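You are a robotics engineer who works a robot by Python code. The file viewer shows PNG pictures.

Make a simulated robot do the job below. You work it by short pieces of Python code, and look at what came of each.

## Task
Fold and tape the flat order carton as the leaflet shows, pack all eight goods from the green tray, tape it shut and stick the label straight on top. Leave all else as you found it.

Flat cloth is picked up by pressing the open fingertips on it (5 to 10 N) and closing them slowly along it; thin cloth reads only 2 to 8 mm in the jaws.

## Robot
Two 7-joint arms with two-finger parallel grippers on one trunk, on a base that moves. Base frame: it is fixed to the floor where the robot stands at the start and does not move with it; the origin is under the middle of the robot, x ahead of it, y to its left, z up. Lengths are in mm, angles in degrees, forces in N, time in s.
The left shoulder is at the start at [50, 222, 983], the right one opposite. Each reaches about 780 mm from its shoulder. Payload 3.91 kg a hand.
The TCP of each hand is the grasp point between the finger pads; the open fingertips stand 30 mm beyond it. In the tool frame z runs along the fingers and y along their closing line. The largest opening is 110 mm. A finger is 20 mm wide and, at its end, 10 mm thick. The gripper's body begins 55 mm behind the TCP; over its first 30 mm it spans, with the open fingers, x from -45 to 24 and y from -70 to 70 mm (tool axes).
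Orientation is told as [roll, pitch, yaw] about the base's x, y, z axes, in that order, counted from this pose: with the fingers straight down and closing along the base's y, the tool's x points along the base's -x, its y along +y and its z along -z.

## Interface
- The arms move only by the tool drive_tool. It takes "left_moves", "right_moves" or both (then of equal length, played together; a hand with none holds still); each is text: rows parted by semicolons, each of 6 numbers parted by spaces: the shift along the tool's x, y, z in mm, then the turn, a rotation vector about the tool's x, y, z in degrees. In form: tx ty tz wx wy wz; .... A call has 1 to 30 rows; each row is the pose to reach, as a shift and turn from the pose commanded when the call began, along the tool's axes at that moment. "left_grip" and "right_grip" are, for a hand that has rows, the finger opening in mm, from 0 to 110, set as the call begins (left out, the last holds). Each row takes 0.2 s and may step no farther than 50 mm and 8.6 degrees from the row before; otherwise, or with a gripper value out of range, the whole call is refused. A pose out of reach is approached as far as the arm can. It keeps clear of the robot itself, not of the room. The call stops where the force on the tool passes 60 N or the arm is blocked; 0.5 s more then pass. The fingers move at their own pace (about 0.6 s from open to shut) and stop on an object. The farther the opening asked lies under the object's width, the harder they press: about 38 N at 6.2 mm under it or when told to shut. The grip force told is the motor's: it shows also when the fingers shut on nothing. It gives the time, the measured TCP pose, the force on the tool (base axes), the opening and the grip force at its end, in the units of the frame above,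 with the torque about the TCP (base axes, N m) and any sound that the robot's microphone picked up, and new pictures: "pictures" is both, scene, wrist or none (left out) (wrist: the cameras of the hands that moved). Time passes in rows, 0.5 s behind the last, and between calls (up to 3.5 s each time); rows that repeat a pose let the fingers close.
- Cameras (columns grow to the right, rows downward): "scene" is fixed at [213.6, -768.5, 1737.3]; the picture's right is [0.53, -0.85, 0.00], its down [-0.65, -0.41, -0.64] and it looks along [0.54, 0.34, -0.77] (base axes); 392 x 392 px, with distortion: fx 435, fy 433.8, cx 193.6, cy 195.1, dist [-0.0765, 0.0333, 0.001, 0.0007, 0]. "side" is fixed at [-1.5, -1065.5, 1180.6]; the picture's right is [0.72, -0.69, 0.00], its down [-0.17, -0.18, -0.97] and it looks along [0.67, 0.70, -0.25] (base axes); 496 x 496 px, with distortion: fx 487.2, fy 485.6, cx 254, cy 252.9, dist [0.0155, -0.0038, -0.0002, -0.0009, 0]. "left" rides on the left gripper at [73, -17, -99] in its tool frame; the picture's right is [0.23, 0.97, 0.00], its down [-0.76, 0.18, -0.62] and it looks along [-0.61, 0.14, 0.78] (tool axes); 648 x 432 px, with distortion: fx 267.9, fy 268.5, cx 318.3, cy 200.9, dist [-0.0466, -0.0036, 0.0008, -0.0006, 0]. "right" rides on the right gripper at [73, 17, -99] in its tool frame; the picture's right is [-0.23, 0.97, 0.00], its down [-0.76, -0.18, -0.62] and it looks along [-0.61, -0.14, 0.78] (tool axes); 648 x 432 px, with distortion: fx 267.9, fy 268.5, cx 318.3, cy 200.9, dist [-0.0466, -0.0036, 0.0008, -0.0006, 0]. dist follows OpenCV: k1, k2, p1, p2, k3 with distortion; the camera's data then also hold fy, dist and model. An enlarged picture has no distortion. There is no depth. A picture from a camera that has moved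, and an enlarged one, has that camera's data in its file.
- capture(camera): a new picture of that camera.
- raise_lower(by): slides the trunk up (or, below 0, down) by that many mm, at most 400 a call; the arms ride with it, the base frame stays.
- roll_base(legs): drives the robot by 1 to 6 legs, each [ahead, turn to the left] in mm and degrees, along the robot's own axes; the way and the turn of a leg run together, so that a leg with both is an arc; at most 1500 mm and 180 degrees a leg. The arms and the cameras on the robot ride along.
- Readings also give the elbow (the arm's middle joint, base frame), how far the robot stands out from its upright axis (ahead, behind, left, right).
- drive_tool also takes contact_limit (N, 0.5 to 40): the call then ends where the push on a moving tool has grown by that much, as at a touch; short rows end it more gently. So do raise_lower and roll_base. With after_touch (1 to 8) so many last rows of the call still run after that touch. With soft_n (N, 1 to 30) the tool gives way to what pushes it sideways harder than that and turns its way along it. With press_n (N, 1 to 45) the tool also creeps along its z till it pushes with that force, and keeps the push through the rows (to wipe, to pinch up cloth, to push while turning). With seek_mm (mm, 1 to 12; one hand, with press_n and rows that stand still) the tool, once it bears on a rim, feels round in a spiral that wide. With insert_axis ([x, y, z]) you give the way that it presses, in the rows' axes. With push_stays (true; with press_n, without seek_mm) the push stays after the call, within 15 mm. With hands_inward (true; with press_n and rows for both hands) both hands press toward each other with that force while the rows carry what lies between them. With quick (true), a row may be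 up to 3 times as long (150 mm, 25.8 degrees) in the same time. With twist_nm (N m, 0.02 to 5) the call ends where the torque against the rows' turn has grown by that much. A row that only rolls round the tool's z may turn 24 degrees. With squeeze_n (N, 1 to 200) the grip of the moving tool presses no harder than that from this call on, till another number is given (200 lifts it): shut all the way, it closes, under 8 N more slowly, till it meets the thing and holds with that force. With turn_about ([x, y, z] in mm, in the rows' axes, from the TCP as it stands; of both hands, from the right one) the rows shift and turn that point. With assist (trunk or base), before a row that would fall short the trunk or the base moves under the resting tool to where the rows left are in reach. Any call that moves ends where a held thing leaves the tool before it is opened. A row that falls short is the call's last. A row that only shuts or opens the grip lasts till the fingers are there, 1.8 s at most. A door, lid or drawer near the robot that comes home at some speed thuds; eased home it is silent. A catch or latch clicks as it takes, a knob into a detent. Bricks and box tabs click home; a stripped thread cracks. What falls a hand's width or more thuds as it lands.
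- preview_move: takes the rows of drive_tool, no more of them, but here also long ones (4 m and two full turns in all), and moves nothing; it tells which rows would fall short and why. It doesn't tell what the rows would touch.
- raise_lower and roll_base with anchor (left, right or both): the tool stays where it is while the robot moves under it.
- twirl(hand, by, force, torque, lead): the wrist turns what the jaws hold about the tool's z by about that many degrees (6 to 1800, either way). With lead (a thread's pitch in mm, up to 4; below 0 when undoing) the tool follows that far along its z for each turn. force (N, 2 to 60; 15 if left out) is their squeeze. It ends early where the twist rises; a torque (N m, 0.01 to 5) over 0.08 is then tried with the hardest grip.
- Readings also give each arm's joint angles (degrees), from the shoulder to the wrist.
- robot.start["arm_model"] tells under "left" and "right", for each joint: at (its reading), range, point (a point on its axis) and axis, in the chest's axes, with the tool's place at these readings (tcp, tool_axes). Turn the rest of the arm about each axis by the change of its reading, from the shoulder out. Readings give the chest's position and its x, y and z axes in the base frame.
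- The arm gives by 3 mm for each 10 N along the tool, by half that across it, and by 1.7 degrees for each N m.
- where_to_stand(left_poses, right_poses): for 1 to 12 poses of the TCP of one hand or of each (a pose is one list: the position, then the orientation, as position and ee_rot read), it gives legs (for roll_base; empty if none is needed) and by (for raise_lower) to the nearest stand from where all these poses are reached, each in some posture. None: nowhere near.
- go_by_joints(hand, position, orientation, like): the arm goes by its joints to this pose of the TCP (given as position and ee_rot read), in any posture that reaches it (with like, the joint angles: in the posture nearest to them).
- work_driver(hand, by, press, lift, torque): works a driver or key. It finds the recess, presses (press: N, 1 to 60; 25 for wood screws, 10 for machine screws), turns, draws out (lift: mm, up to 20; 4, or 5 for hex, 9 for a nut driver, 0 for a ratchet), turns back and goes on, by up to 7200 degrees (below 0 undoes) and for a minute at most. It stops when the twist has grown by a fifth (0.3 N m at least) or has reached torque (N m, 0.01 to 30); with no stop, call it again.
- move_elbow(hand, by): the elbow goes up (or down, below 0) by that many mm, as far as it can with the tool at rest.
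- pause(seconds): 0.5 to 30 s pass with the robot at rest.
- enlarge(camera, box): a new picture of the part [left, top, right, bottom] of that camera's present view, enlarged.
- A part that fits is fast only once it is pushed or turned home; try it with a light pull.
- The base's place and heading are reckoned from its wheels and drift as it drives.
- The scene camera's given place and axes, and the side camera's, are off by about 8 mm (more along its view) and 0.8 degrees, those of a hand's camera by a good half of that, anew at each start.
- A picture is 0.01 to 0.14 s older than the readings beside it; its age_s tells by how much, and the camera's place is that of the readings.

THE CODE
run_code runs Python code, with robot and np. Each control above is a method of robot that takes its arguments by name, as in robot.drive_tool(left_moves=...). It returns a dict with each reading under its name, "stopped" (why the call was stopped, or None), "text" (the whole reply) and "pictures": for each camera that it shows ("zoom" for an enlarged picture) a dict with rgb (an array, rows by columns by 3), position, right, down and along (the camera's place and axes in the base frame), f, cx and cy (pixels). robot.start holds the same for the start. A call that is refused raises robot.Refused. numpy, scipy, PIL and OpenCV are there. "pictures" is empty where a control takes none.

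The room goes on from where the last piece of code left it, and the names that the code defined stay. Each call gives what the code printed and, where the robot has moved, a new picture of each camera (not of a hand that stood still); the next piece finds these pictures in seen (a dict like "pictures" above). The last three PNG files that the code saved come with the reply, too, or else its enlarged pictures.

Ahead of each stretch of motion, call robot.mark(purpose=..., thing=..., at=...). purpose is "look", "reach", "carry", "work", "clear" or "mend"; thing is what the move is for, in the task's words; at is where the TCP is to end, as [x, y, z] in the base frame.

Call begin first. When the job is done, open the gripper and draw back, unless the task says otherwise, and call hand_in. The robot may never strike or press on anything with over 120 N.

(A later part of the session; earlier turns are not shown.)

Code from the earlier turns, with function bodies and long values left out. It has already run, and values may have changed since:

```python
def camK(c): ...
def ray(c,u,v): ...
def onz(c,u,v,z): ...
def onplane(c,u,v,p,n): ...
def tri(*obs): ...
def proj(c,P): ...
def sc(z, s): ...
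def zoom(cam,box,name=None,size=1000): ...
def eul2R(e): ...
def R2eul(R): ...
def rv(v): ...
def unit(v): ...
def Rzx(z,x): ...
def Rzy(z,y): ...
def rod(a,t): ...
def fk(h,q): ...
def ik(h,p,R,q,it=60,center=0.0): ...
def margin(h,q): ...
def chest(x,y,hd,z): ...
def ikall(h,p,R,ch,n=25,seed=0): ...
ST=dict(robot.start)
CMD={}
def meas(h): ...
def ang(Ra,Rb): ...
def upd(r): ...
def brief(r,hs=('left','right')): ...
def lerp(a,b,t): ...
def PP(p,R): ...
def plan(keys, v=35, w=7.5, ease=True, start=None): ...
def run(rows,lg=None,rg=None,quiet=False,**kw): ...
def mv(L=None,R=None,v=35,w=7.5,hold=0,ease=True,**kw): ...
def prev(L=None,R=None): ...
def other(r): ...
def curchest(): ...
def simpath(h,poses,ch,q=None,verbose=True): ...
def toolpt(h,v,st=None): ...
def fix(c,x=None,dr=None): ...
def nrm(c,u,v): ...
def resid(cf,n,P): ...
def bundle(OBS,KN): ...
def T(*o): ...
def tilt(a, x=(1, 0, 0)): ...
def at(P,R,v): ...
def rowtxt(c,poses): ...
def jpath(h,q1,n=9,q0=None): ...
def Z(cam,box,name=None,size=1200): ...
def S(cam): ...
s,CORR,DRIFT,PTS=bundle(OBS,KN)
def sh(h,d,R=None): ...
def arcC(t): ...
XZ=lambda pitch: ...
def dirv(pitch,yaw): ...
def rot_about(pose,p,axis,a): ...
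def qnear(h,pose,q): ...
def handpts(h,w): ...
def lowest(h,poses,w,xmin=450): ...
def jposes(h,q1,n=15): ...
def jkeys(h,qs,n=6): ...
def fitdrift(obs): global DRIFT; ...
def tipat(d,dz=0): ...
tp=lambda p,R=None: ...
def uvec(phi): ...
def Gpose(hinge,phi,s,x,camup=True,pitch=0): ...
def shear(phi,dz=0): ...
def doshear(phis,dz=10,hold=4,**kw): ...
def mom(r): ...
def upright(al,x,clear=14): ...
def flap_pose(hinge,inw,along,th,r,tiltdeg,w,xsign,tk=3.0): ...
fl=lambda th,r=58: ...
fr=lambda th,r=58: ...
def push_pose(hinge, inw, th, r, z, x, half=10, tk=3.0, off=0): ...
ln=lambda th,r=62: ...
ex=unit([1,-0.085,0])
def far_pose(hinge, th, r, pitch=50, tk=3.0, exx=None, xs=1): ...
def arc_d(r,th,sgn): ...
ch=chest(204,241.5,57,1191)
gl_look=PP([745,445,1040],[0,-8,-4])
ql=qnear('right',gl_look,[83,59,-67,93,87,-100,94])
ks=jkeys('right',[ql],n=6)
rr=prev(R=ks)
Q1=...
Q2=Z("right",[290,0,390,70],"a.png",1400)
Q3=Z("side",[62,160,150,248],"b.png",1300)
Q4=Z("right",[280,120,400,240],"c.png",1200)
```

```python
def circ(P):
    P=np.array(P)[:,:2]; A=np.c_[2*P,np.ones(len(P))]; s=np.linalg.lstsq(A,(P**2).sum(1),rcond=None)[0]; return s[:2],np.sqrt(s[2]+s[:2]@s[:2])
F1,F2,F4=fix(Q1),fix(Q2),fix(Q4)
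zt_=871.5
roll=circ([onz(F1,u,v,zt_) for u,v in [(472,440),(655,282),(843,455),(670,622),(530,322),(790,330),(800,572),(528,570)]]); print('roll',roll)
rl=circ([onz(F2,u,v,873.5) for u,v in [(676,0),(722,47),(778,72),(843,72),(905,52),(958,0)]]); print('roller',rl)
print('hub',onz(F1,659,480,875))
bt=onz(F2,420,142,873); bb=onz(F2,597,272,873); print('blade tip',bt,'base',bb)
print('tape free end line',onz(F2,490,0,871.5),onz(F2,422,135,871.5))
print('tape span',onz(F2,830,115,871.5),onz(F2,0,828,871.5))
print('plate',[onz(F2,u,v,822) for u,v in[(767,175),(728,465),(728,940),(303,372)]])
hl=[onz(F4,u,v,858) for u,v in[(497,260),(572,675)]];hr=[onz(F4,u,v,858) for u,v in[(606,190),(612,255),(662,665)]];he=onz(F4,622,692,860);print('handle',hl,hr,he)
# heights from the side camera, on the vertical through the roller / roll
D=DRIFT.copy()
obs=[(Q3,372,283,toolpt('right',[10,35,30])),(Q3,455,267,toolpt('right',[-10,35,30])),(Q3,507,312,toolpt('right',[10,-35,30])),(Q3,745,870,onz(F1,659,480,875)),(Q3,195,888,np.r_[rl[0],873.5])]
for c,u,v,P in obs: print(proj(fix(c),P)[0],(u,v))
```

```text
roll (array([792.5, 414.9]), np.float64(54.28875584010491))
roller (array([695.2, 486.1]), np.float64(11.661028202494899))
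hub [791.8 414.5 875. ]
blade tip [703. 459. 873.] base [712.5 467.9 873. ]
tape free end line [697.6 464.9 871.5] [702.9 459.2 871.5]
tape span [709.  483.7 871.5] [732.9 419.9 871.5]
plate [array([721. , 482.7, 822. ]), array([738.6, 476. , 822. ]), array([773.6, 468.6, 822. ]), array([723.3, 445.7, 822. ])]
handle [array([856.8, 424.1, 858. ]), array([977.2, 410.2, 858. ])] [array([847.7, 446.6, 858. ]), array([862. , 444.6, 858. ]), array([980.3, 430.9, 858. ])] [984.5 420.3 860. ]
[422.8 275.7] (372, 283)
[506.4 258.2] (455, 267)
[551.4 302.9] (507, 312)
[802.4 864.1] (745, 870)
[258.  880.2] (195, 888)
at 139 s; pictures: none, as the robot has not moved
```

```python
DR_WORK=DRIFT.copy()
DRIFT=fitdrift(obs[:3]+[(Q3,745,870,onz(F1,659,480,875))])
print('hub',T((Q1,659,480),(Q3,745,870)),'roller',T((Q2,812,-55),(Q3,195,888)),'blade',T((Q2,420,142),(Q3,289,897)))
Fq=fix(Q3)
for nm,u,v,P in [('tape top',745,930,[757,374]),('tape bottom',745,1141,[757,374]),('roller top',195,888,[695,486]),('handle top',1100,858,[880,424]),('handle bottom',1100,997,[880,422])]:
    n=np.r_[np.array(P)-Fq['position'][:2],0]; print(nm,onplane(Fq,u,v,np.r_[P,0],n))
def gunpose(Cbox,e1,s,zr,alpha,ug=178,vg=-32.6,lat=-10,camside=1):
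    """roller centre at s along the seam (to the left), height zr; handle leans left by alpha; returns TCP pose"""
    e1=np.array(e1,float); e2=np.cross([0,0,1],e1); a=np.radians(alpha); up=np.array([0,0,1.])
    u=up*np.cos(a)+e2*np.sin(a); v=e2*np.cos(a)-up*np.sin(a)
    P=np.array([Cbox[0],Cbox[1],0])+e2*s+up*zr+u*ug+v*vg+e1*lat
    return (P,Rzx(e1,-u*camside))
Cb=[680,-411]
stroke=[(-145,965,0),(-145,1030,0),(-100,1036,10),(-20,1036,15),(60,1036,25),(135,1036,50),(145,1020,50),(145,972,50),(145,972,32)]
def ik_high(h,pose,ch,q,target=1):
    c,C=ch; best=None
    for k in range(40):
        q,e,a=ik(h,C.T@(pose[0]-c),C.T@pose[1],q,it=12)
        pp,RR,P,Ax=fk(h,q); J=np.vstack([np.cross(Ax,pp-P).T/300,Ax.T]); n=np.linalg.svd(J)[2][-1]
        dz=(np.cross(Ax[:3],P[3]-P[:3]).T@n[:3])[2]
        q2=q+target*np.sign(dz)*n*4
        if margin(h,q2)<10 and margin(h,q2)<margin(h,q): break
        if abs(dz)<40: break
        q=q2
    q,e,a=ik(h,C.T@(pose[0]-c),C.T@pose[1],q,it=12); P=fk(h,q)[2]
    return q,e,C@P[3]+c,C@P[5]+c
for bs in [(150,-300,-5,1191),(170,-280,-15,1150)]:
  ch=chest(*bs); print(bs)
  for cs in (1,-1):
    p0=gunpose(Cb,ex,*stroke[0],camside=cs)
    o=[x for x in ikall('right',*p0,ch,n=10) if x[1][5]<0 and x[1][1]<85]
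    q=o[0][1]
    for st in stroke:
        q,e,el,wr=ik_high('right',gunpose(Cb,ex,*st,camside=cs),ch,q); print(cs,st,q.round(),round(e),el.round(),wr.round())
```

```text
drift [-4.1 -6.  -0.6] -> [-0.2 -1.6 -1.2] res [-0.5 -0.4 -0.2 -0.8 -1.3 -0.8  2.1  0.6]
hub (array([790.5, 415. , 876.1]), [0.7, 0.7]) roller (array([696.6, 485.3, 874.6]), [3.6, 3.6]) blade (array([702.4, 459.1, 874.9]), [0.3, 0.3])
tape top [764.2 370.1 871.9]
tape bottom [761.6 371.5 824.3]
roller top [693.3 486.8 874.2]
handle top [885.4 420.7 865.7]
handle bottom [883.  420.2 832.4]
(150, -300, -5, 1191)
1 (-145, 965, 0) [ 18.  -1.   5. 128.   6. -57.  -6.] 0 [ 293. -531.  915.] [ 466. -571. 1143.]
1 (-145, 1030, 0) [ 31.  -1.   5. 129.   4. -70.  -5.] 0 [ 350. -538.  946.] [ 466. -571. 1208.]
1 (-100, 1036, 10) [ 32.  -6.  -9. 128. -11. -71.  -6.] 0 [ 358. -508.  952.] [ 472. -495. 1217.]
1 (-20, 1036, 15) [ 33. -15. -24. 120. -30. -70.  -2.] 0 [ 358. -457.  961.] [ 480. -399. 1216.]
1 (60, 1036, 25) [ 37. -22. -37. 105. -45. -70.   4.] 0 [ 367. -419.  984.] [ 490. -289. 1211.]
1 (135, 1036, 50) [ 87. -20. -90.  71.  -3. -91.  40.] 0 [ 463. -431. 1176.] [ 502. -145. 1175.]
1 (145, 1020, 50) [ 85. -22. -92.  68.  -4. -90.  41.] 0 [ 458. -420. 1168.] [ 503. -135. 1159.]
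1 (145, 972, 50) [ 75. -22. -90.  66. -15. -88.  41.] 0 [ 450. -419. 1120.] [ 503. -135. 1111.]
1 (145, 972, 32) [  91.  -13. -101.   81.    3.  -94.   69.] 0 [ 473. -466. 1192.] [ 499. -183. 1140.]
-1 (-145, 965, 0) [ 115.   60. -130.  128.  -11.  -65.  -66.] 0 [ 308. -789. 1248.] [ 466. -571. 1143.]
-1 (-145, 1030, 0) [ 133.   59. -135.  129.    2.  -61.  -69.] 0 [ 290. -784. 1293.] [ 466. -571. 1208.]
-1 (-100, 1036, 10) [ 136.   38. -136.  128.   11.  -72.  -68.] 0 [ 344. -715. 1354.] [ 472. -495. 1217.]
-1 (-20, 1036, 15) [ 139.   13. -136.  120.   25.  -77.  -61.] 0 [ 380. -597. 1401.] [ 480. -399. 1216.]
-1 (60, 1036, 25) [ 142.  -13. -135.  105.   43.  -72.  -65.] 0 [ 373. -462. 1410.] [ 490. -289. 1211.]
-1 (135, 1036, 50) [ 104.  -22. -107.   71.   19.  -89. -124.] 0 [ 453. -420. 1248.] [ 502. -145. 1175.]
-1 (145, 1020, 50) [  88.  -22.  -94.   68.   -1.  -90. -136.] 0 [ 459. -420. 1178.] [ 503. -135. 1159.]
-1 (145, 972, 50) [  75.  -22.  -90.   66.  -15.  -88. -139.] 0 [ 450. -419. 1120.] [ 503. -135. 1111.]
-1 (145, 972, 32) [  91.  -13. -101.   81.    3.  -94. -111.] 0 [ 473. -466. 1192.] [ 499. -183. 1140.]
(170, -280, -15, 1150)
1 (-145, 965, 0) [ 127.   47. -136.  124.   -5.  -58.  122.] 0 [ 281. -754. 1269.] [ 466. -571. 1143.]
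1 (-145, 1030, 0) [ 140.   45. -137.  123.    7.  -52.  118.] 0 [ 256. -742. 1308.] [ 466. -571. 1208.]
1 (-100, 1036, 10) [ 143.   28. -136.  122.   16.  -60.  117.] 0 [ 296. -676. 1356.] [ 472. -495. 1217.]
1 (-20, 1036, 15) [ 149.    4. -135.  116.   29.  -63.  124.] 0 [ 321. -559. 1397.] [ 480. -399. 1216.]
1 (60, 1036, 25) [ 149.  -15. -129.  102.   45.  -64.  112.] 0 [ 337. -460. 1386.] [ 490. -289. 1211.]
1 (135, 1036, 50) [102. -22. -95.  75.  14. -91.  47.] 44 [ 448. -450. 1204.] [ 514. -170. 1176.]
1 (145, 1020, 50) [101. -22. -98.  75.  14. -92.  49.] 61 [ 450. -451. 1198.] [ 517. -173. 1158.]
1 (145, 972, 50) [ 88. -22. -97.  74.   0. -93.  45.] 60 [ 454. -452. 1140.] [ 517. -172. 1106.]
1 (145, 972, 32) [ 89. -19. -91.  82.  -0. -90.  59.] 0 [ 457. -469. 1147.] [ 499. -183. 1140.]
-1 (-145, 965, 0) [ 127.   47. -135.  124.   -5.  -58.  -59.] 0 [ 280. -755. 1267.] [ 466. -571. 1143.]
-1 (-145, 1030, 0) [ 139.   46. -136.  123.    7.  -52.  -62.] 0 [ 256. -744. 1306.] [ 466. -571. 1208.]
-1 (-100, 1036, 10) [ 142.   29. -135.  122.   16.  -60.  -64.] 0 [ 296. -678. 1354.] [ 472. -495. 1217.]
-1 (-20, 1036, 15) [ 150.    3. -137.  116.   30.  -62.  -55.] 0 [ 317. -551. 1400.] [ 480. -399. 1216.]
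-1 (60, 1036, 25) [ 150.  -16. -130.  102.   45.  -63.  -67.] 0 [ 332. -453. 1388.] [ 490. -289. 1211.]
-1 (135, 1036, 50) [ 103.  -22.  -96.   75.   15.  -90. -132.] 44 [ 448. -450. 1207.] [ 514. -171. 1175.]
-1 (145, 1020, 50) [ 102.  -22.  -98.   75.   15.  -91. -130.] 60 [ 449. -450. 1201.] [ 517. -173. 1158.]
-1 (145, 972, 50) [  86.  -22.  -95.   74.   -4.  -93. -137.] 59 [ 453. -451. 1128.] [ 517. -171. 1107.]
-1 (145, 972, 32) [  88.  -19.  -91.   82.   -1.  -90. -122.] 0 [ 456. -469. 1142.] [ 499. -183. 1140.]
at 139 s; pictures: none, as the robot has not moved
```

```python
def segd(a,b,c,d):
    t=np.linspace(0,1,12)[:,None];P=a+(b-a)*t;Q=c+(d-c)*t; return np.linalg.norm(P[:,None]-Q[None],axis=2).min()
def lhold(Cbox,e1,s,ztip,lat=0,pitch=35):
    e1=np.array(e1,float); e2=np.cross([0,0,1],e1); p=np.radians(pitch); up=np.array([0,0,1.])
    z=-e2*np.cos(p)-up*np.sin(p); m=-e2*np.sin(p)+up*np.cos(p)   # m: upper side of the fingers
    tip=np.array([Cbox[0],Cbox[1],0])+e2*s+e1*lat+up*ztip+m*10
    return (tip-z*30,Rzx(z,m))
def follow(h,poses,ch,q):
    c,C=ch;out=[]
    for p,R in poses:
        q,e,a=ik(h,C.T@(p-c),C.T@R,q,it=30,center=1); P=fk(h,q)[2]
        out.append((q,e+3*a,margin(h,q),C@P[1]+c,C@P[3]+c,C@P[5]+c))
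    return out
import itertools,time
t0=time.time();res=[]
for bx,by,hd in [(200,-230,-25),(220,-200,-35),(220,-130,-35),(230,-120,-45),(230,-60,-45),(230,-40,-55),(200,-120,-25),(200,-60,-35),(240,-170,-30),(240,-100,-35)]:
    ch=chest(bx,by,hd,1160)
    Rs=[gunpose(Cb,ex,*st) for st in stroke]
    best=None
    for q0 in ([10,10,-20,110,-30,-50,40],[60,40,-80,110,-30,-70,80]):
        o=follow('right',Rs,ch,np.array(q0,float)); sc_=min(x[2] for x in o)-max(x[1] for x in o)
        if best is None or sc_>best[0]: best=(sc_,o)
    bl=None
    for cam in (1,-1):
      Ls=[lhold(Cb,ex,85,1095),lhold(Cb,ex,85,1025),lhold(Cb,ex,85,1025,98)]
      if cam<0: Ls=[(p,R@rv([0,0,180])) for p,R in Ls]
      for q0 in ([60,40,-70,100,60,-50,0],[60,40,-70,100,60,-50,-100],[60,40,-70,100,0,-50,100]):
        o=follow('left',Ls,ch,np.array(q0,float)); s2=min(x[2] for x in o)-max(x[1] for x in o)
        if cam>0 and (bl is None or s2>bl[0]): bl=(s2,o)
    oR,oL=best[1],bl[1]
    d=min(segd(r_[4],r_[5],l_[i],l_[i+1]) for r_ in oR[4:] for l_ in oL[2:] for i in (3,4))
    c,C=ch; wr=C.T@(oR[-2][5]-c)
    print((bx,by,hd),'R',round(best[0]),oR[-2][0].round(),'L',round(bl[0]),oL[2][0].round(),'Lel',oL[2][4].round(),'arm gap',round(d),'R wrist in chest',wr.round())
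print(time.time()-t0)
```

```text
(200, -230, -25) R -76 [ 82. -22. -95.  83.  -8. -92.  40.] L 15 [ 66.  45. -51.  80. 107. -67. 134.] Lel [ 611.   43. 1081.] arm gap 168 R wrist in chest [257. 190. -57.]
(220, -200, -35) R -97 [ 68. -22. -87.  89. -20. -87.  27.] L 5 [ 51.  56. -36.  95. 101. -65. 144.] Lel [ 647.   64. 1062.] arm gap 169 R wrist in chest [227. 184. -55.]
(220, -130, -35) R 6 [ 77. -17. -91.  95. -12. -81.  36.] L 1 [ 50.  33. -22.  88.  80. -78. 147.] Lel [ 647.   34. 1011.] arm gap 163 R wrist in chest [234. 158. -49.]
(230, -120, -45) R -9 [ 72. -22. -90.  93. -14. -74.  32.] L 1 [ 36.  35.  -1.  99.  73. -87. 151.] Lel [656.   7. 974.] arm gap 145 R wrist in chest [206. 177. -49.]
(230, -60, -45) R 10 [ 78. -13. -91.  98. -10. -71.  37.] L 2 [ 43.  22.  -1.  91.  61. -90. 148.] Lel [645.  -4. 973.] arm gap 172 R wrist in chest [246. 140. -49.]
(230, -40, -55) R 4 [ 78. -19. -92.  92. -10. -61.  37.] L 1 [ 36.  28.  10.  98.  60. -93. 150.] Lel [654. -12. 960.] arm gap 162 R wrist in chest [234. 169. -49.]
(200, -120, -25) R 16 [ 76.  -7. -89.  99. -13. -85.  35.] L 10 [ 63.  19. -34.  67.  81. -75. 138.] Lel [ 613.   28. 1046.] arm gap 176 R wrist in chest [281. 115. -49.]
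(200, -60, -35) R 17 [ 77.  -6. -89.  98. -11. -73.  36.] L 6 [ 58.  19. -20.  71.  69. -79. 141.] Lel [ 624.   24. 1023.] arm gap 190 R wrist in chest [291. 113. -49.]
(240, -170, -30) R 3 [ 77. -19. -92.  97. -12. -91.  37.] L 1 [ 49.  34. -24.  92.  82. -78. 148.] Lel [ 649.   33. 1008.] arm gap 146 R wrist in chest [210. 162. -49.]
(240, -100, -35) R 12 [ 77. -10. -91. 103. -12. -83.  36.] L 2 [ 47.  20. -13.  89.  66. -86. 148.] Lel [645.   8. 984.] arm gap 171 R wrist in chest [235. 122. -49.]
3.529487133026123
at 139 s; pictures: none, as the robot has not moved
```

```python
gu=unit([120.4+118.3,-13.9-13.7,0]); gv=np.cross([0,0,1],gu); ROLLER0=np.array([695.3,486.0,848])
hl=[onz(F4,u,v,861) for u,v in[(497,260),(572,675)]];hr=[onz(F4,u,v,861) for u,v in[(612,255),(662,665)]]
hc=(hl[0]+hr[0])/2; vg=(hc-ROLLER0)@gv; print('vg',vg,np.degrees(np.arctan2(gu[1],gu[0])))
GP=ROLLER0+gu*178+gv*vg; GP[2]=858
GUNGRIP=(GP,Rzx([0,0,-1],-gu)); print(GP,R2eul(GUNGRIP[1]))
robot.mark(purpose="reach",thing="tape gun's handle",at=GP.tolist())
r=mv(R=[(GP+[-12,0,90],GUNGRIP[1]),(GP+[0,0,52],GUNGRIP[1])],v=35,rg=46)
Q5=Z("right",[130,0,520,270],"a.png",1500)
print(proj(fix(Q5),[np.r_[roll[0],871.5],np.r_[GP[:2],864],np.r_[(GP+gu*100)[:2],864]]))
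```

```text
vg -32.42777520527733 -6.595610367952683
[868.4 433.3 858. ] [ 0.   0.  -6.6]
t=141.3 stop=None
 r p[867.6, 431.7, 907.6] e[-0.1, 0.0, -6.5] F[0.2, -0.4, -0.3] T[-0.03, 0.02, 0.0] w45.9 g0.0 q[64, 53, -60, 58, 73, -88, 66]
  right joints allow a turn about the tool's z of: [110.0, -240.0]
[[400.9 131.6]
 [742.  595.6]
 [825.9 970.4]]
at 141 s; pictures: scene, right, side, a.png
```

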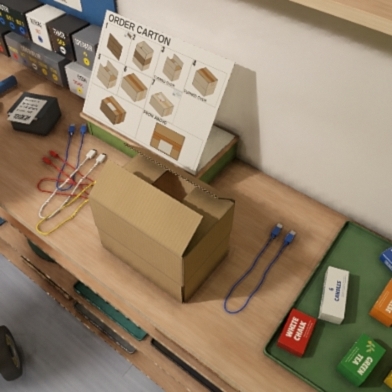

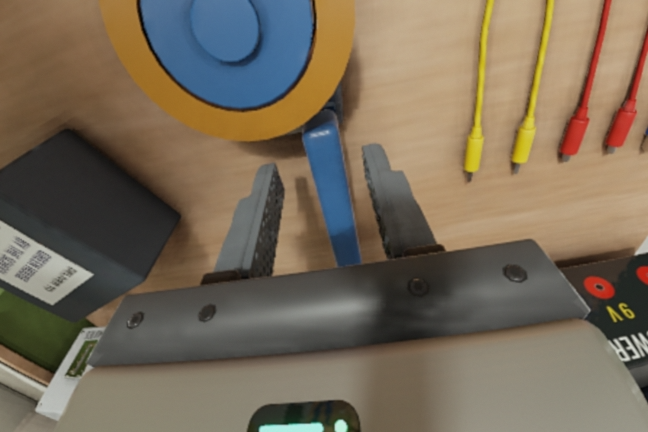

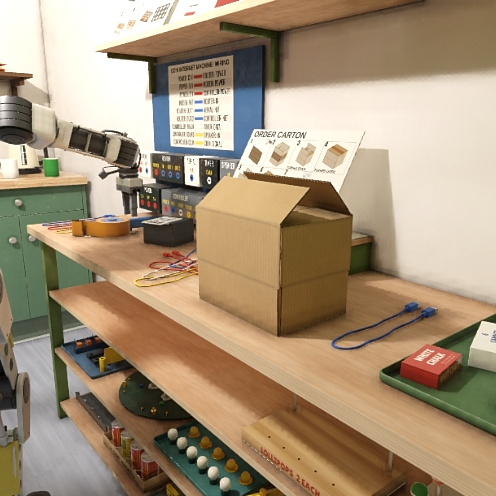

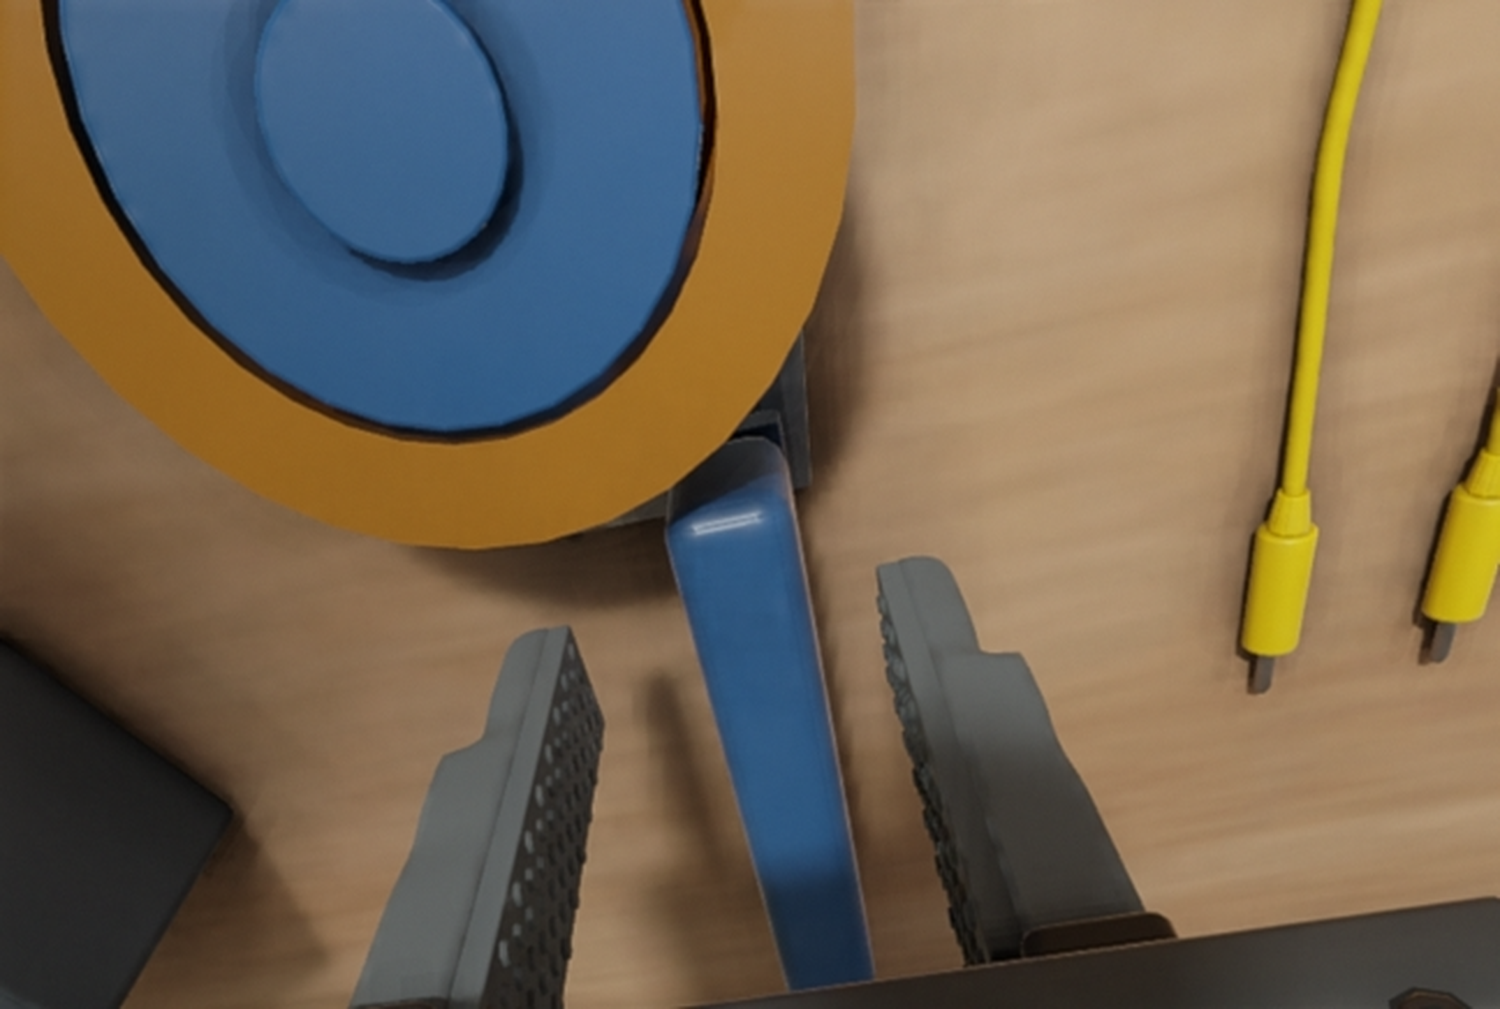

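```python
root=onz(fix(Q5),728,522,863); print('root u',(root-ROLLER0)@gu,(root-ROLLER0)@gv, (onz(fix(Q5),832,985,861)-ROLLER0)@gv)
UG=182
GP=ROLLER0+gu*UG+gv*vg+[0.5,1.0,0]; GP[2]=859; GUNGRIP=(GP,GUNGRIP[1])
r=mv(R=[GUNGRIP],v=18,quiet=True)
r=mv(R=[GUNGRIP],rg=0,hold=2)
GUNHOME_meas=meas('right'); Q6=Z("right",[60,0,520,270],"b.png",1400)
robot.mark(purpose="carry",thing="tape gun",at=[820,430,1000])
r=mv(R=[sh('right',[0,0,15]),sh('right',[-5,0,60])],v=[8,22],hold=3)
Q7=Z("right",[60,0,520,270],"c.png",1400); Q8=Z("side",[62,160,172,270],"a.png",1300)
```

```text
root u 165.02265949234732 -32.12125305533925 -32.00308336609537
t=143.4 stop=None
 r p[873.8, 433.7, 857.5] e[-0.1, 0.0, -6.6] F[-0.3, -0.8, 0.4] T[0.02, -0.03, -0.02] w21.7 g38.5 q[60, 49, -60, 51, 71, -82, 62]
  right joints allow a turn about the tool's z of: [110.0, -230.0]
t=145.7 stop=None
 r p[867.6, 434.9, 916.3] e[0.0, 0.2, -6.6] F[0.2, 0.4, -4.0] T[0.07, -0.29, 0.02] w21.7 g38.1 q[64, 53, -61, 59, 73, -89, 66]
  right joints allow a turn about the tool's z of: [110.0, -240.0]
at 146 s; pictures: scene, right, side, b.png, c.png, a.png
```

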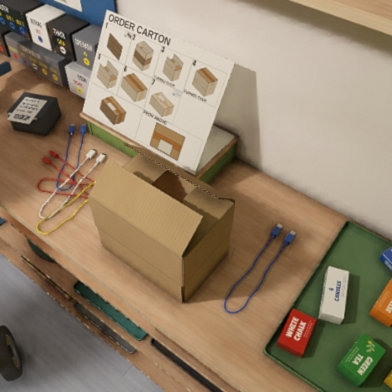

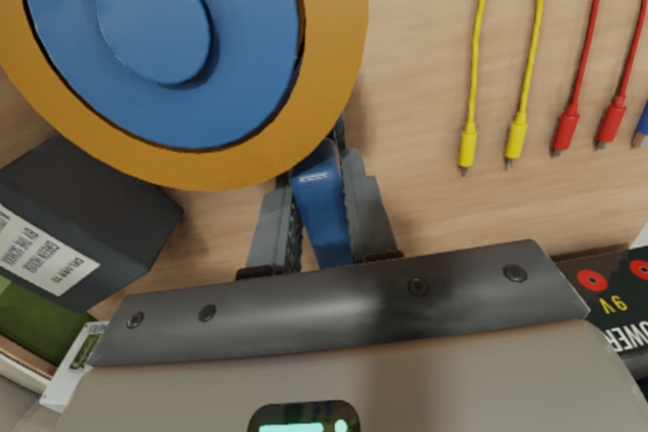

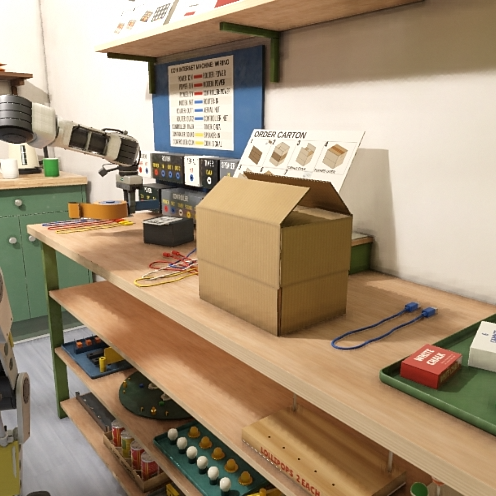

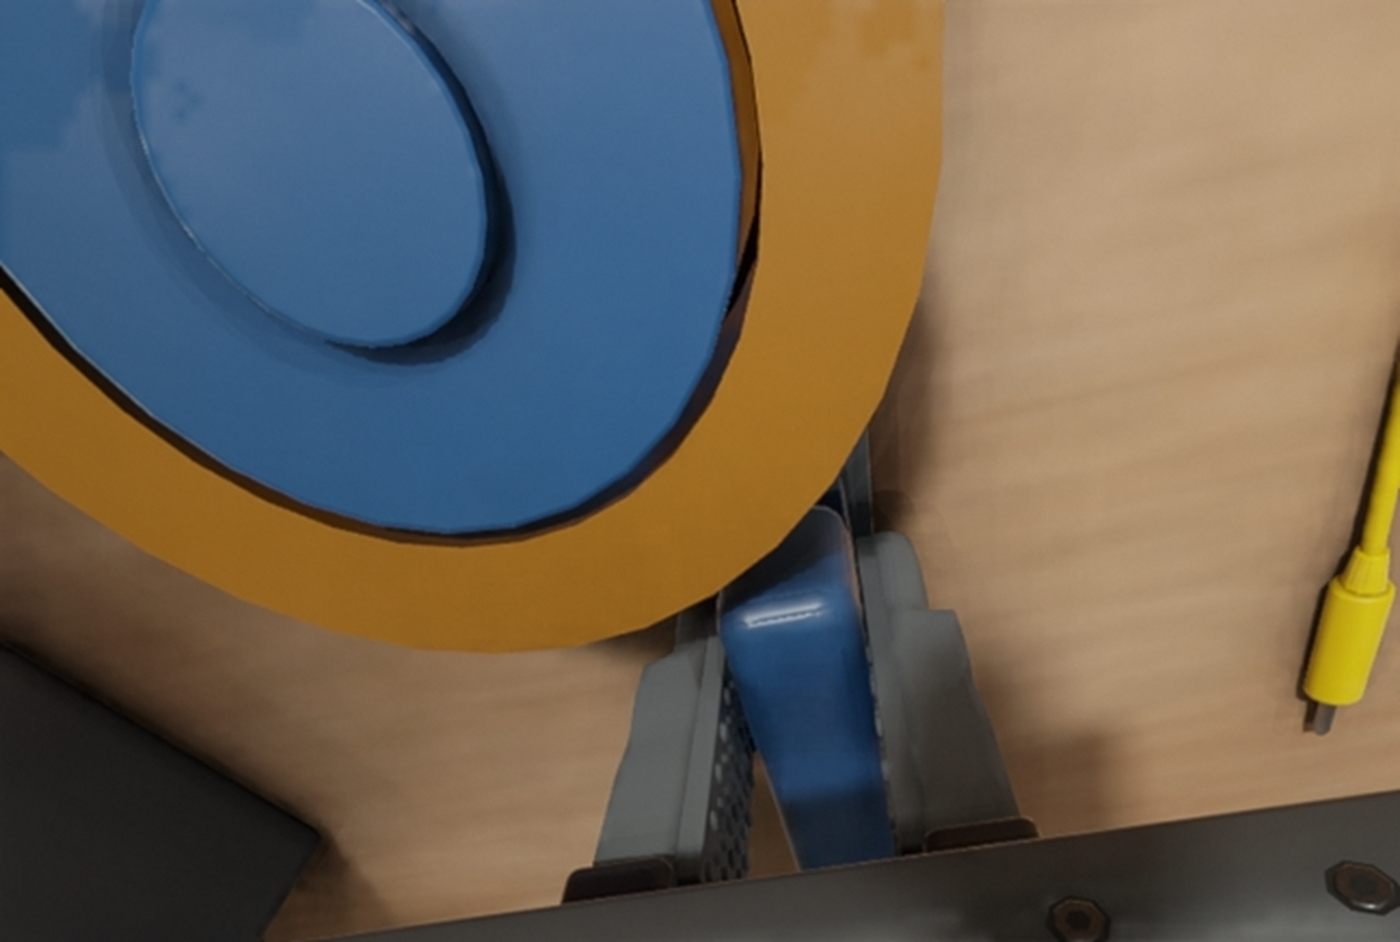

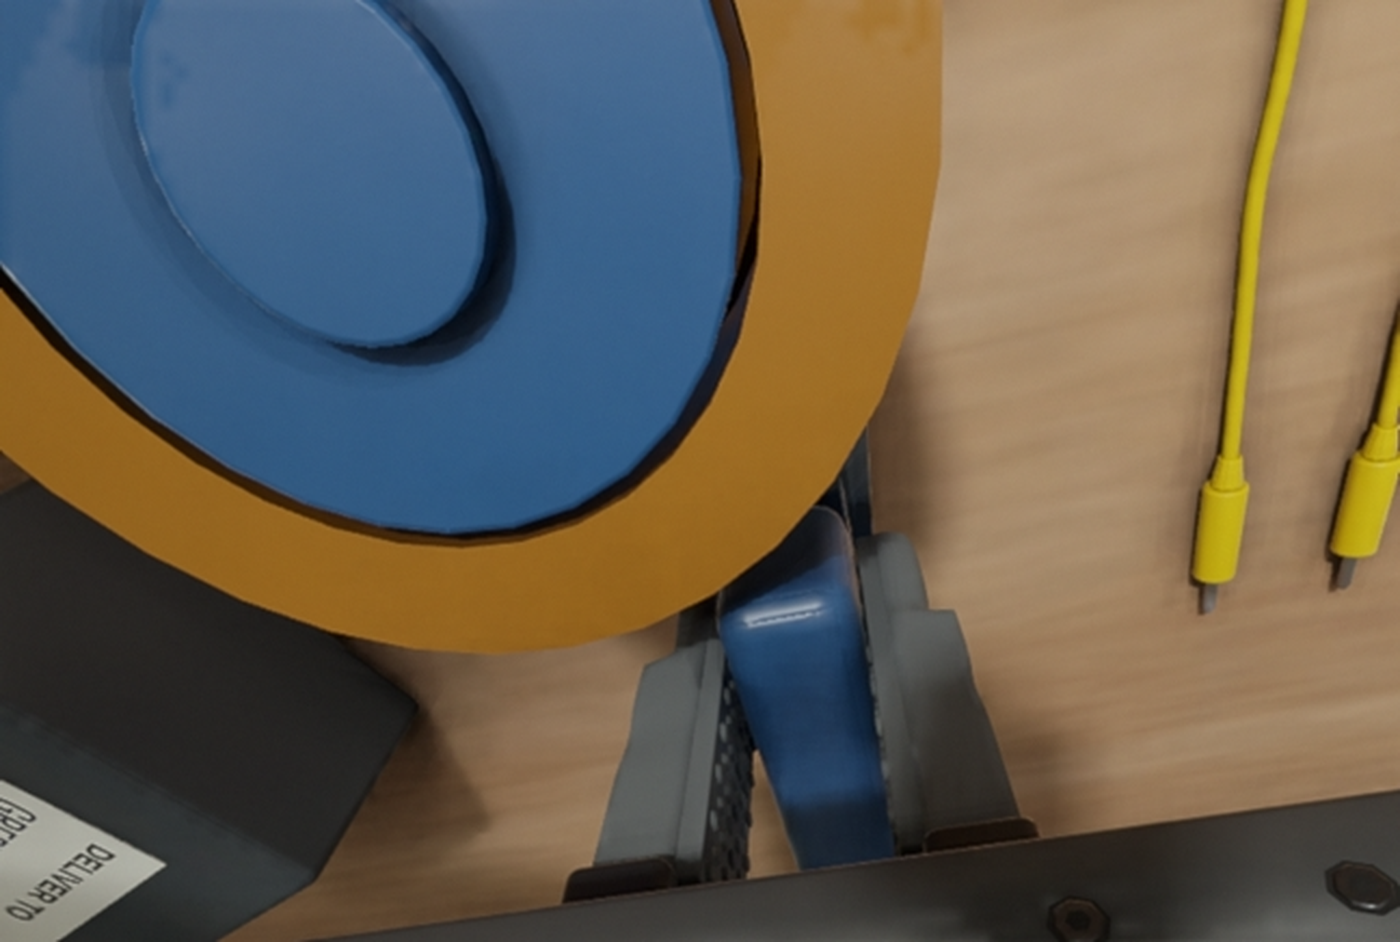

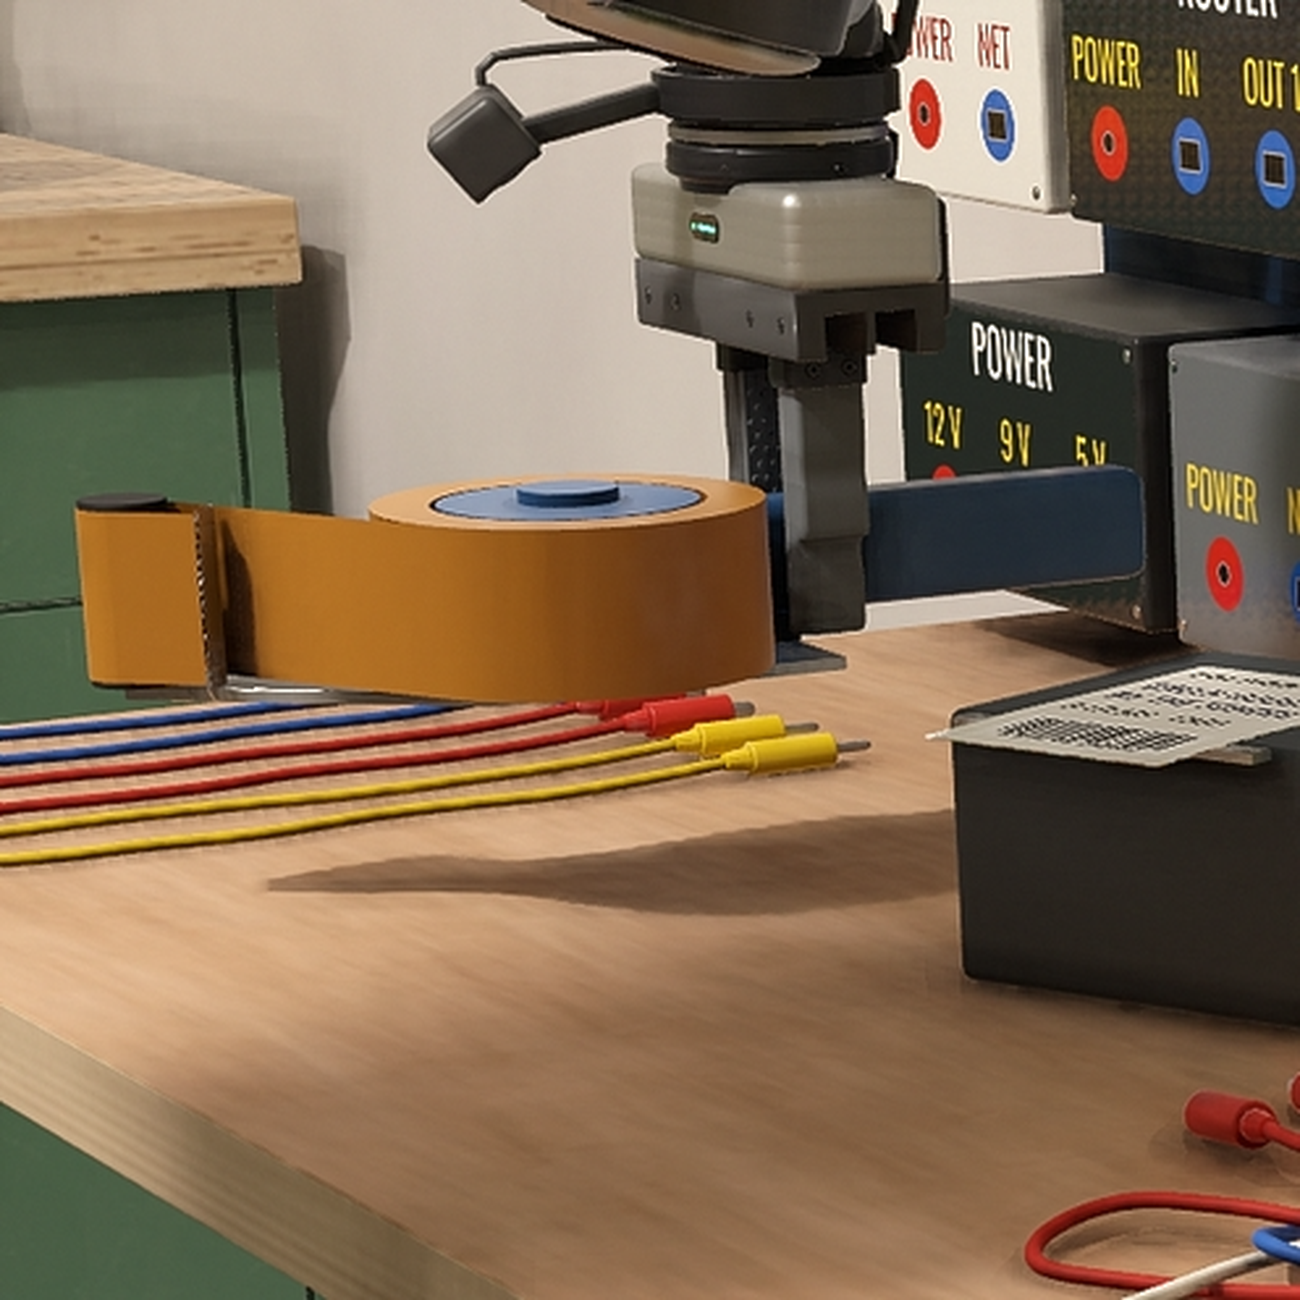

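```python
import inspect
c1=Z('scene',[0,0,392,392],'a.png',1000)
c2=Z('side',[0,0,496,496],'b.png',1000)
r=robot.capture(camera='right')
from PIL import Image
Image.fromarray(r['pictures']['right']['rgb']).resize((1296,864)).save('c.png')
print(r['text'])
print(CMD)
```

```text
taken
{'left': (array([ 339.8,  665.5, 1164.4]), array([[-0.4, -0.9,  0.3],
       [-0.7,  0.5,  0.5],
       [-0.6,  0. , -0.8]])), 'right': (array([867.9, 433.9, 919. ]), array([[-1. ,  0.1,  0. ],
       [ 0.1,  1. ,  0. ],
       [ 0. ,  0. , -1. ]]))}
at 146 s; pictures: a.png, b.png, c.png
```

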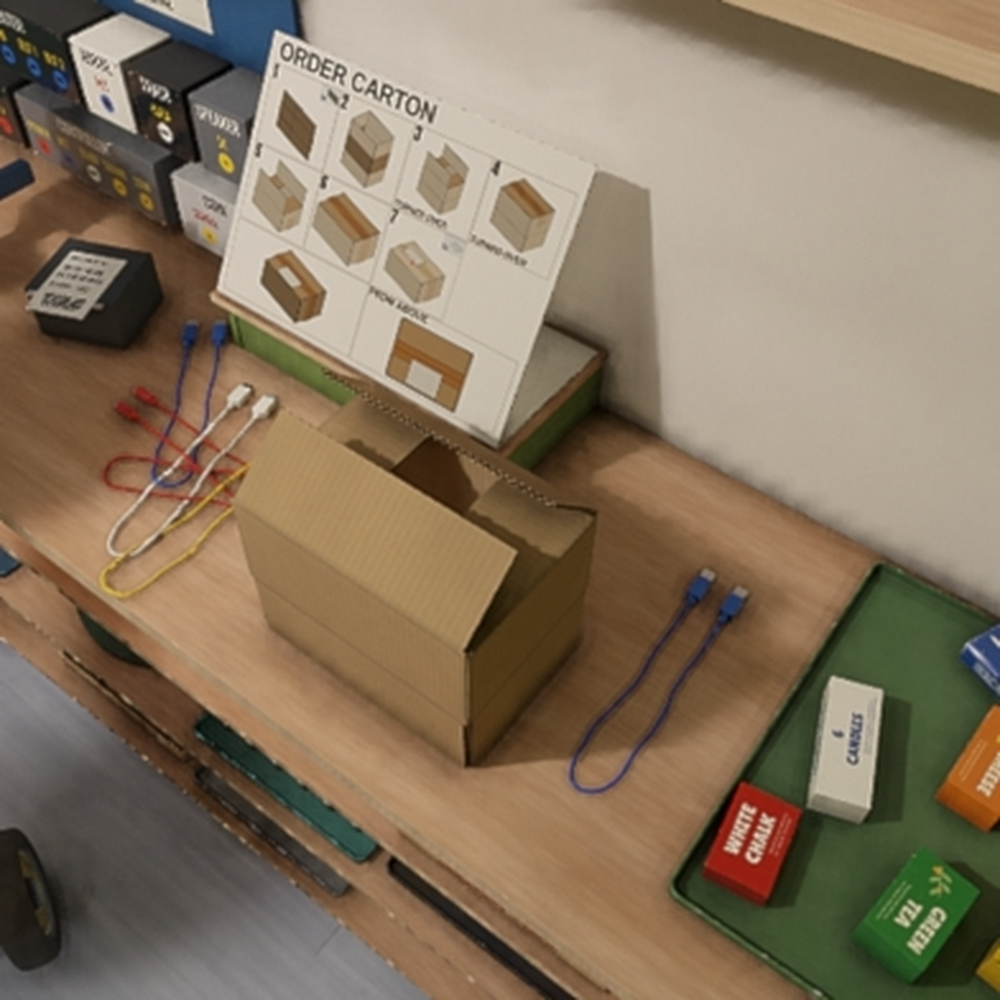

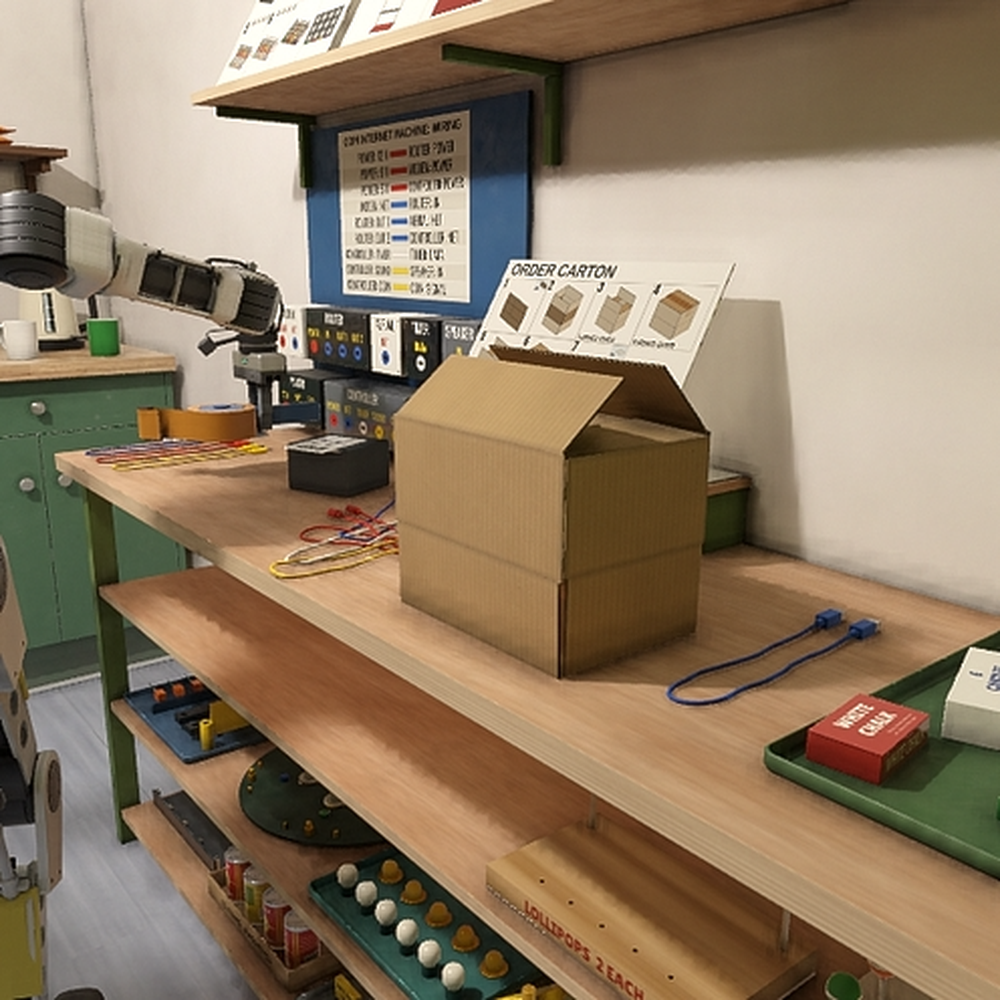

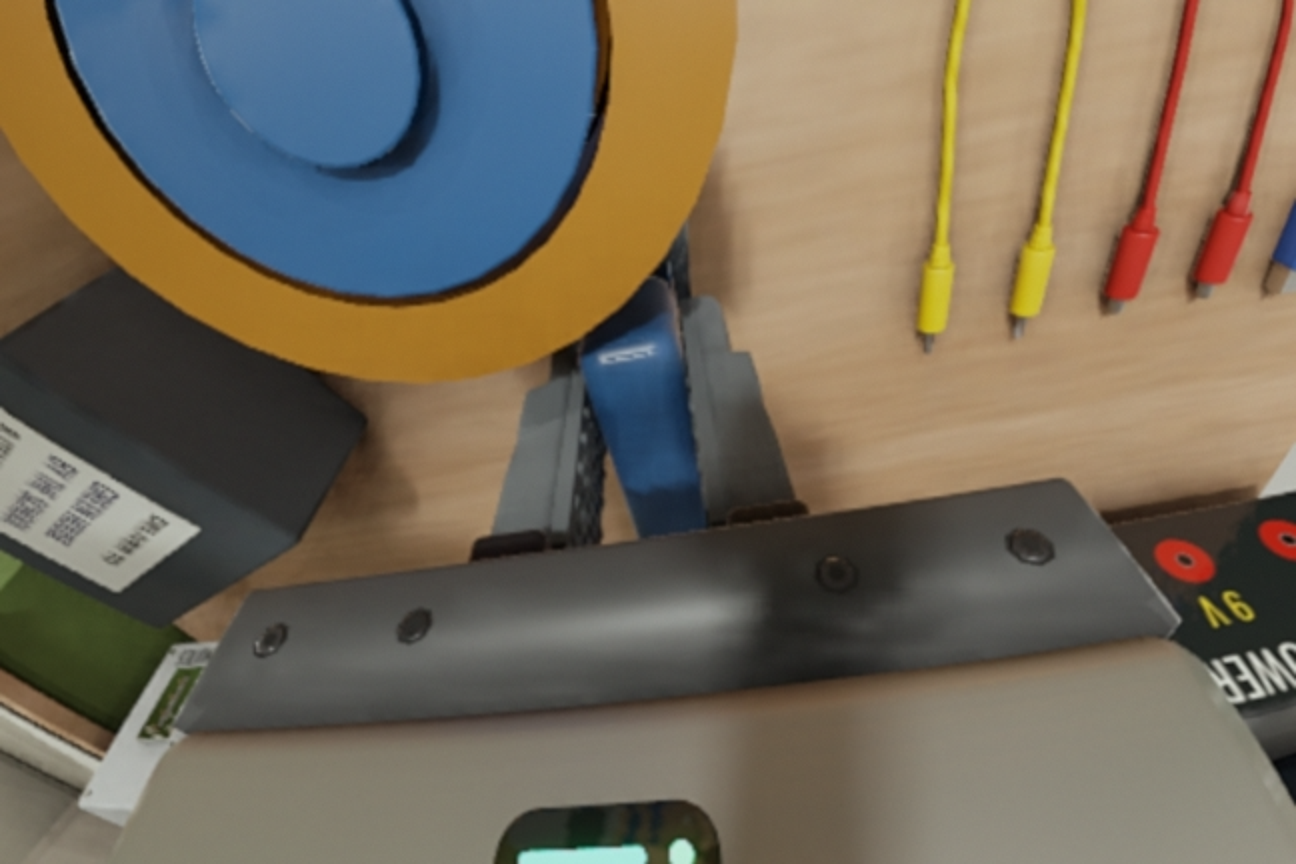

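```python
c1=Z('side',[55,170,175,240],'a.png',1200)
for k in ST: print(k, ST[k] if not k in ('text','pictures') else '')
```

```text
stopped None
text 
clock 145.7
left_position [340.0, 665.8, 1164.8]
left_ee_rot [0.1, -34.7, 59.5]
left_contact_force [0.0, 0.8, -0.3]
left_torque [0.01, -0.01, -0.01]
left_width 0.1
left_finger_force 29.7
left_joint angles [104.0, 37.7, -78.0, 121.1, 75.3, -98.5, 82.2]
left_elbow [27.6, 691.1, 1256.4]
right_position [867.6, 434.9, 916.3]
right_ee_rot [0.0, 0.2, -6.6]
right_contact_force [0.2, 0.4, -4.0]
right_torque [0.07, -0.29, 0.02]
right_width 21.7
right_finger_force 38.1
right_joint angles [64.4, 53.0, -60.8, 58.7, 73.0, -89.1, 66.2]
right_elbow [708.2, 195.9, 1117.7]
trunk travel left (down, up) [-433.0, 49.0]
robot x, y, heading [205.0, 237.4, 57.8]
stands out [578.0, 293.0, 452.0, 517.0]
chest position [204.3, 240.8, 1191.7]
chest axes [[0.5328, 0.8462, -0.0003], [-0.8462, 0.5328, 0.0003], [0.0004, 0.0001, 1.0]]
pictures 
arm_model {'left': {'at': [121.82, -4.69, -83.37, 62.22, -62.67, 107.05, -106.94], 'range': [[-66.0, 170.0], [-23.0, 147.0], [-147.0, 147.0], [2.0, 144.0], [-164.0, 164.0], [-115.0, 115.0], [-172.0, 172.0]], 'point': [[50.0, 157.8, 0.0], [50.0, 222.2, 0.0], [125.6, 214.9, 46.9], [299.4, 178.1, 157.5], [341.4, 101.7, 193.4], [396.2, -77.3, 250.9], [396.2, -77.4, 195.9]], 'axis': [[0.0, -1.0, 0.0], [-0.5273, 0.0, 0.8497], [-0.8469, 0.0817, -0.5255], [0.5157, -0.1151, -0.849], [-0.2798, 0.914, -0.2939], [0.9562, 0.2928, 0.0004], [-0.0006, 0.0006, 1.0]], 'slides': [False, False, False, False, False, False, False], 'tcp': [396.3, -77.4, 60.9], 'tool_axes': [[-1.0, -0.0016, -0.0006], [-0.0016, 1.0, -0.0006], [0.0006, -0.0006, -1.0]]}, 'right': {'at': [21.78, 114.28, 15.05, 108.75, -52.78, 115.16, -154.17], 'range': [[-66.0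, 170.0], [-23.0, 147.0], [-147.0, 147.0], [2.0, 144.0], [-164.0, 164.0], [-115.0, 115.0], [-172.0, 172.0]], 'point': [[50.0, -157.8, 0.0], [50.0, -222.2, 0.0], [36.4, -303.6, 34.1], [20.8, -491.4, 125.2], [98.2, -471.6, 175.3], [257.8, -394.5, 258.5], [257.8, -394.5, 203.5]], 'axis': [[0.0, -1.0, 0.0], [-0.9286, 0.0, -0.3711], [-0.1526, -0.9115, 0.3819], [-0.5677, 0.3971, 0.7211], [0.8151, 0.3941, 0.4247], [-0.4354, 0.9002, 0.0003], [-0.0006, 0.0, -1.0]], 'slides': [False, False, False, False, False, False, False], 'tcp': [257.7, -394.5, 68.5], 'tool_axes': [[-1.0, 0.0002, 0.0006], [0.0002, 1.0, 0.0], [-0.0006, 0.0, -1.0]]}}
cut short leg 3
left joints allow a turn about the tool's z of [250.0, -90.0]
right joints allow a turn about the tool's z of [110.0, -240.0]
stopped in row 6 (left hand) the force on the tool changed by as much as was asked; the commanded pose now lies on the row's line, as far along as the tool got
left_mean force [0.38, 0.09, 0.21]
right_mean force [0.12, 0.01, -3.81]
stopped in row 4 (left hand) the force on the tool changed by as much as was asked; the commanded pose now lies on the row's line, as far along as the tool got
stopped in row 8 (left hand) the force on the tool changed by as much as was asked; the commanded pose now lies on the row's line, as far along as the tool got
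stopped in row 10 (left hand) the force on the tool changed by as much as was asked; the commanded pose now lies on the row's line, as far along as the tool got
stopped in row 7 (right hand) the force on the tool changed by as much as was asked; the commanded pose now lies on the row's line, as far along as the tool got
at 146 s; pictures: a.png
```

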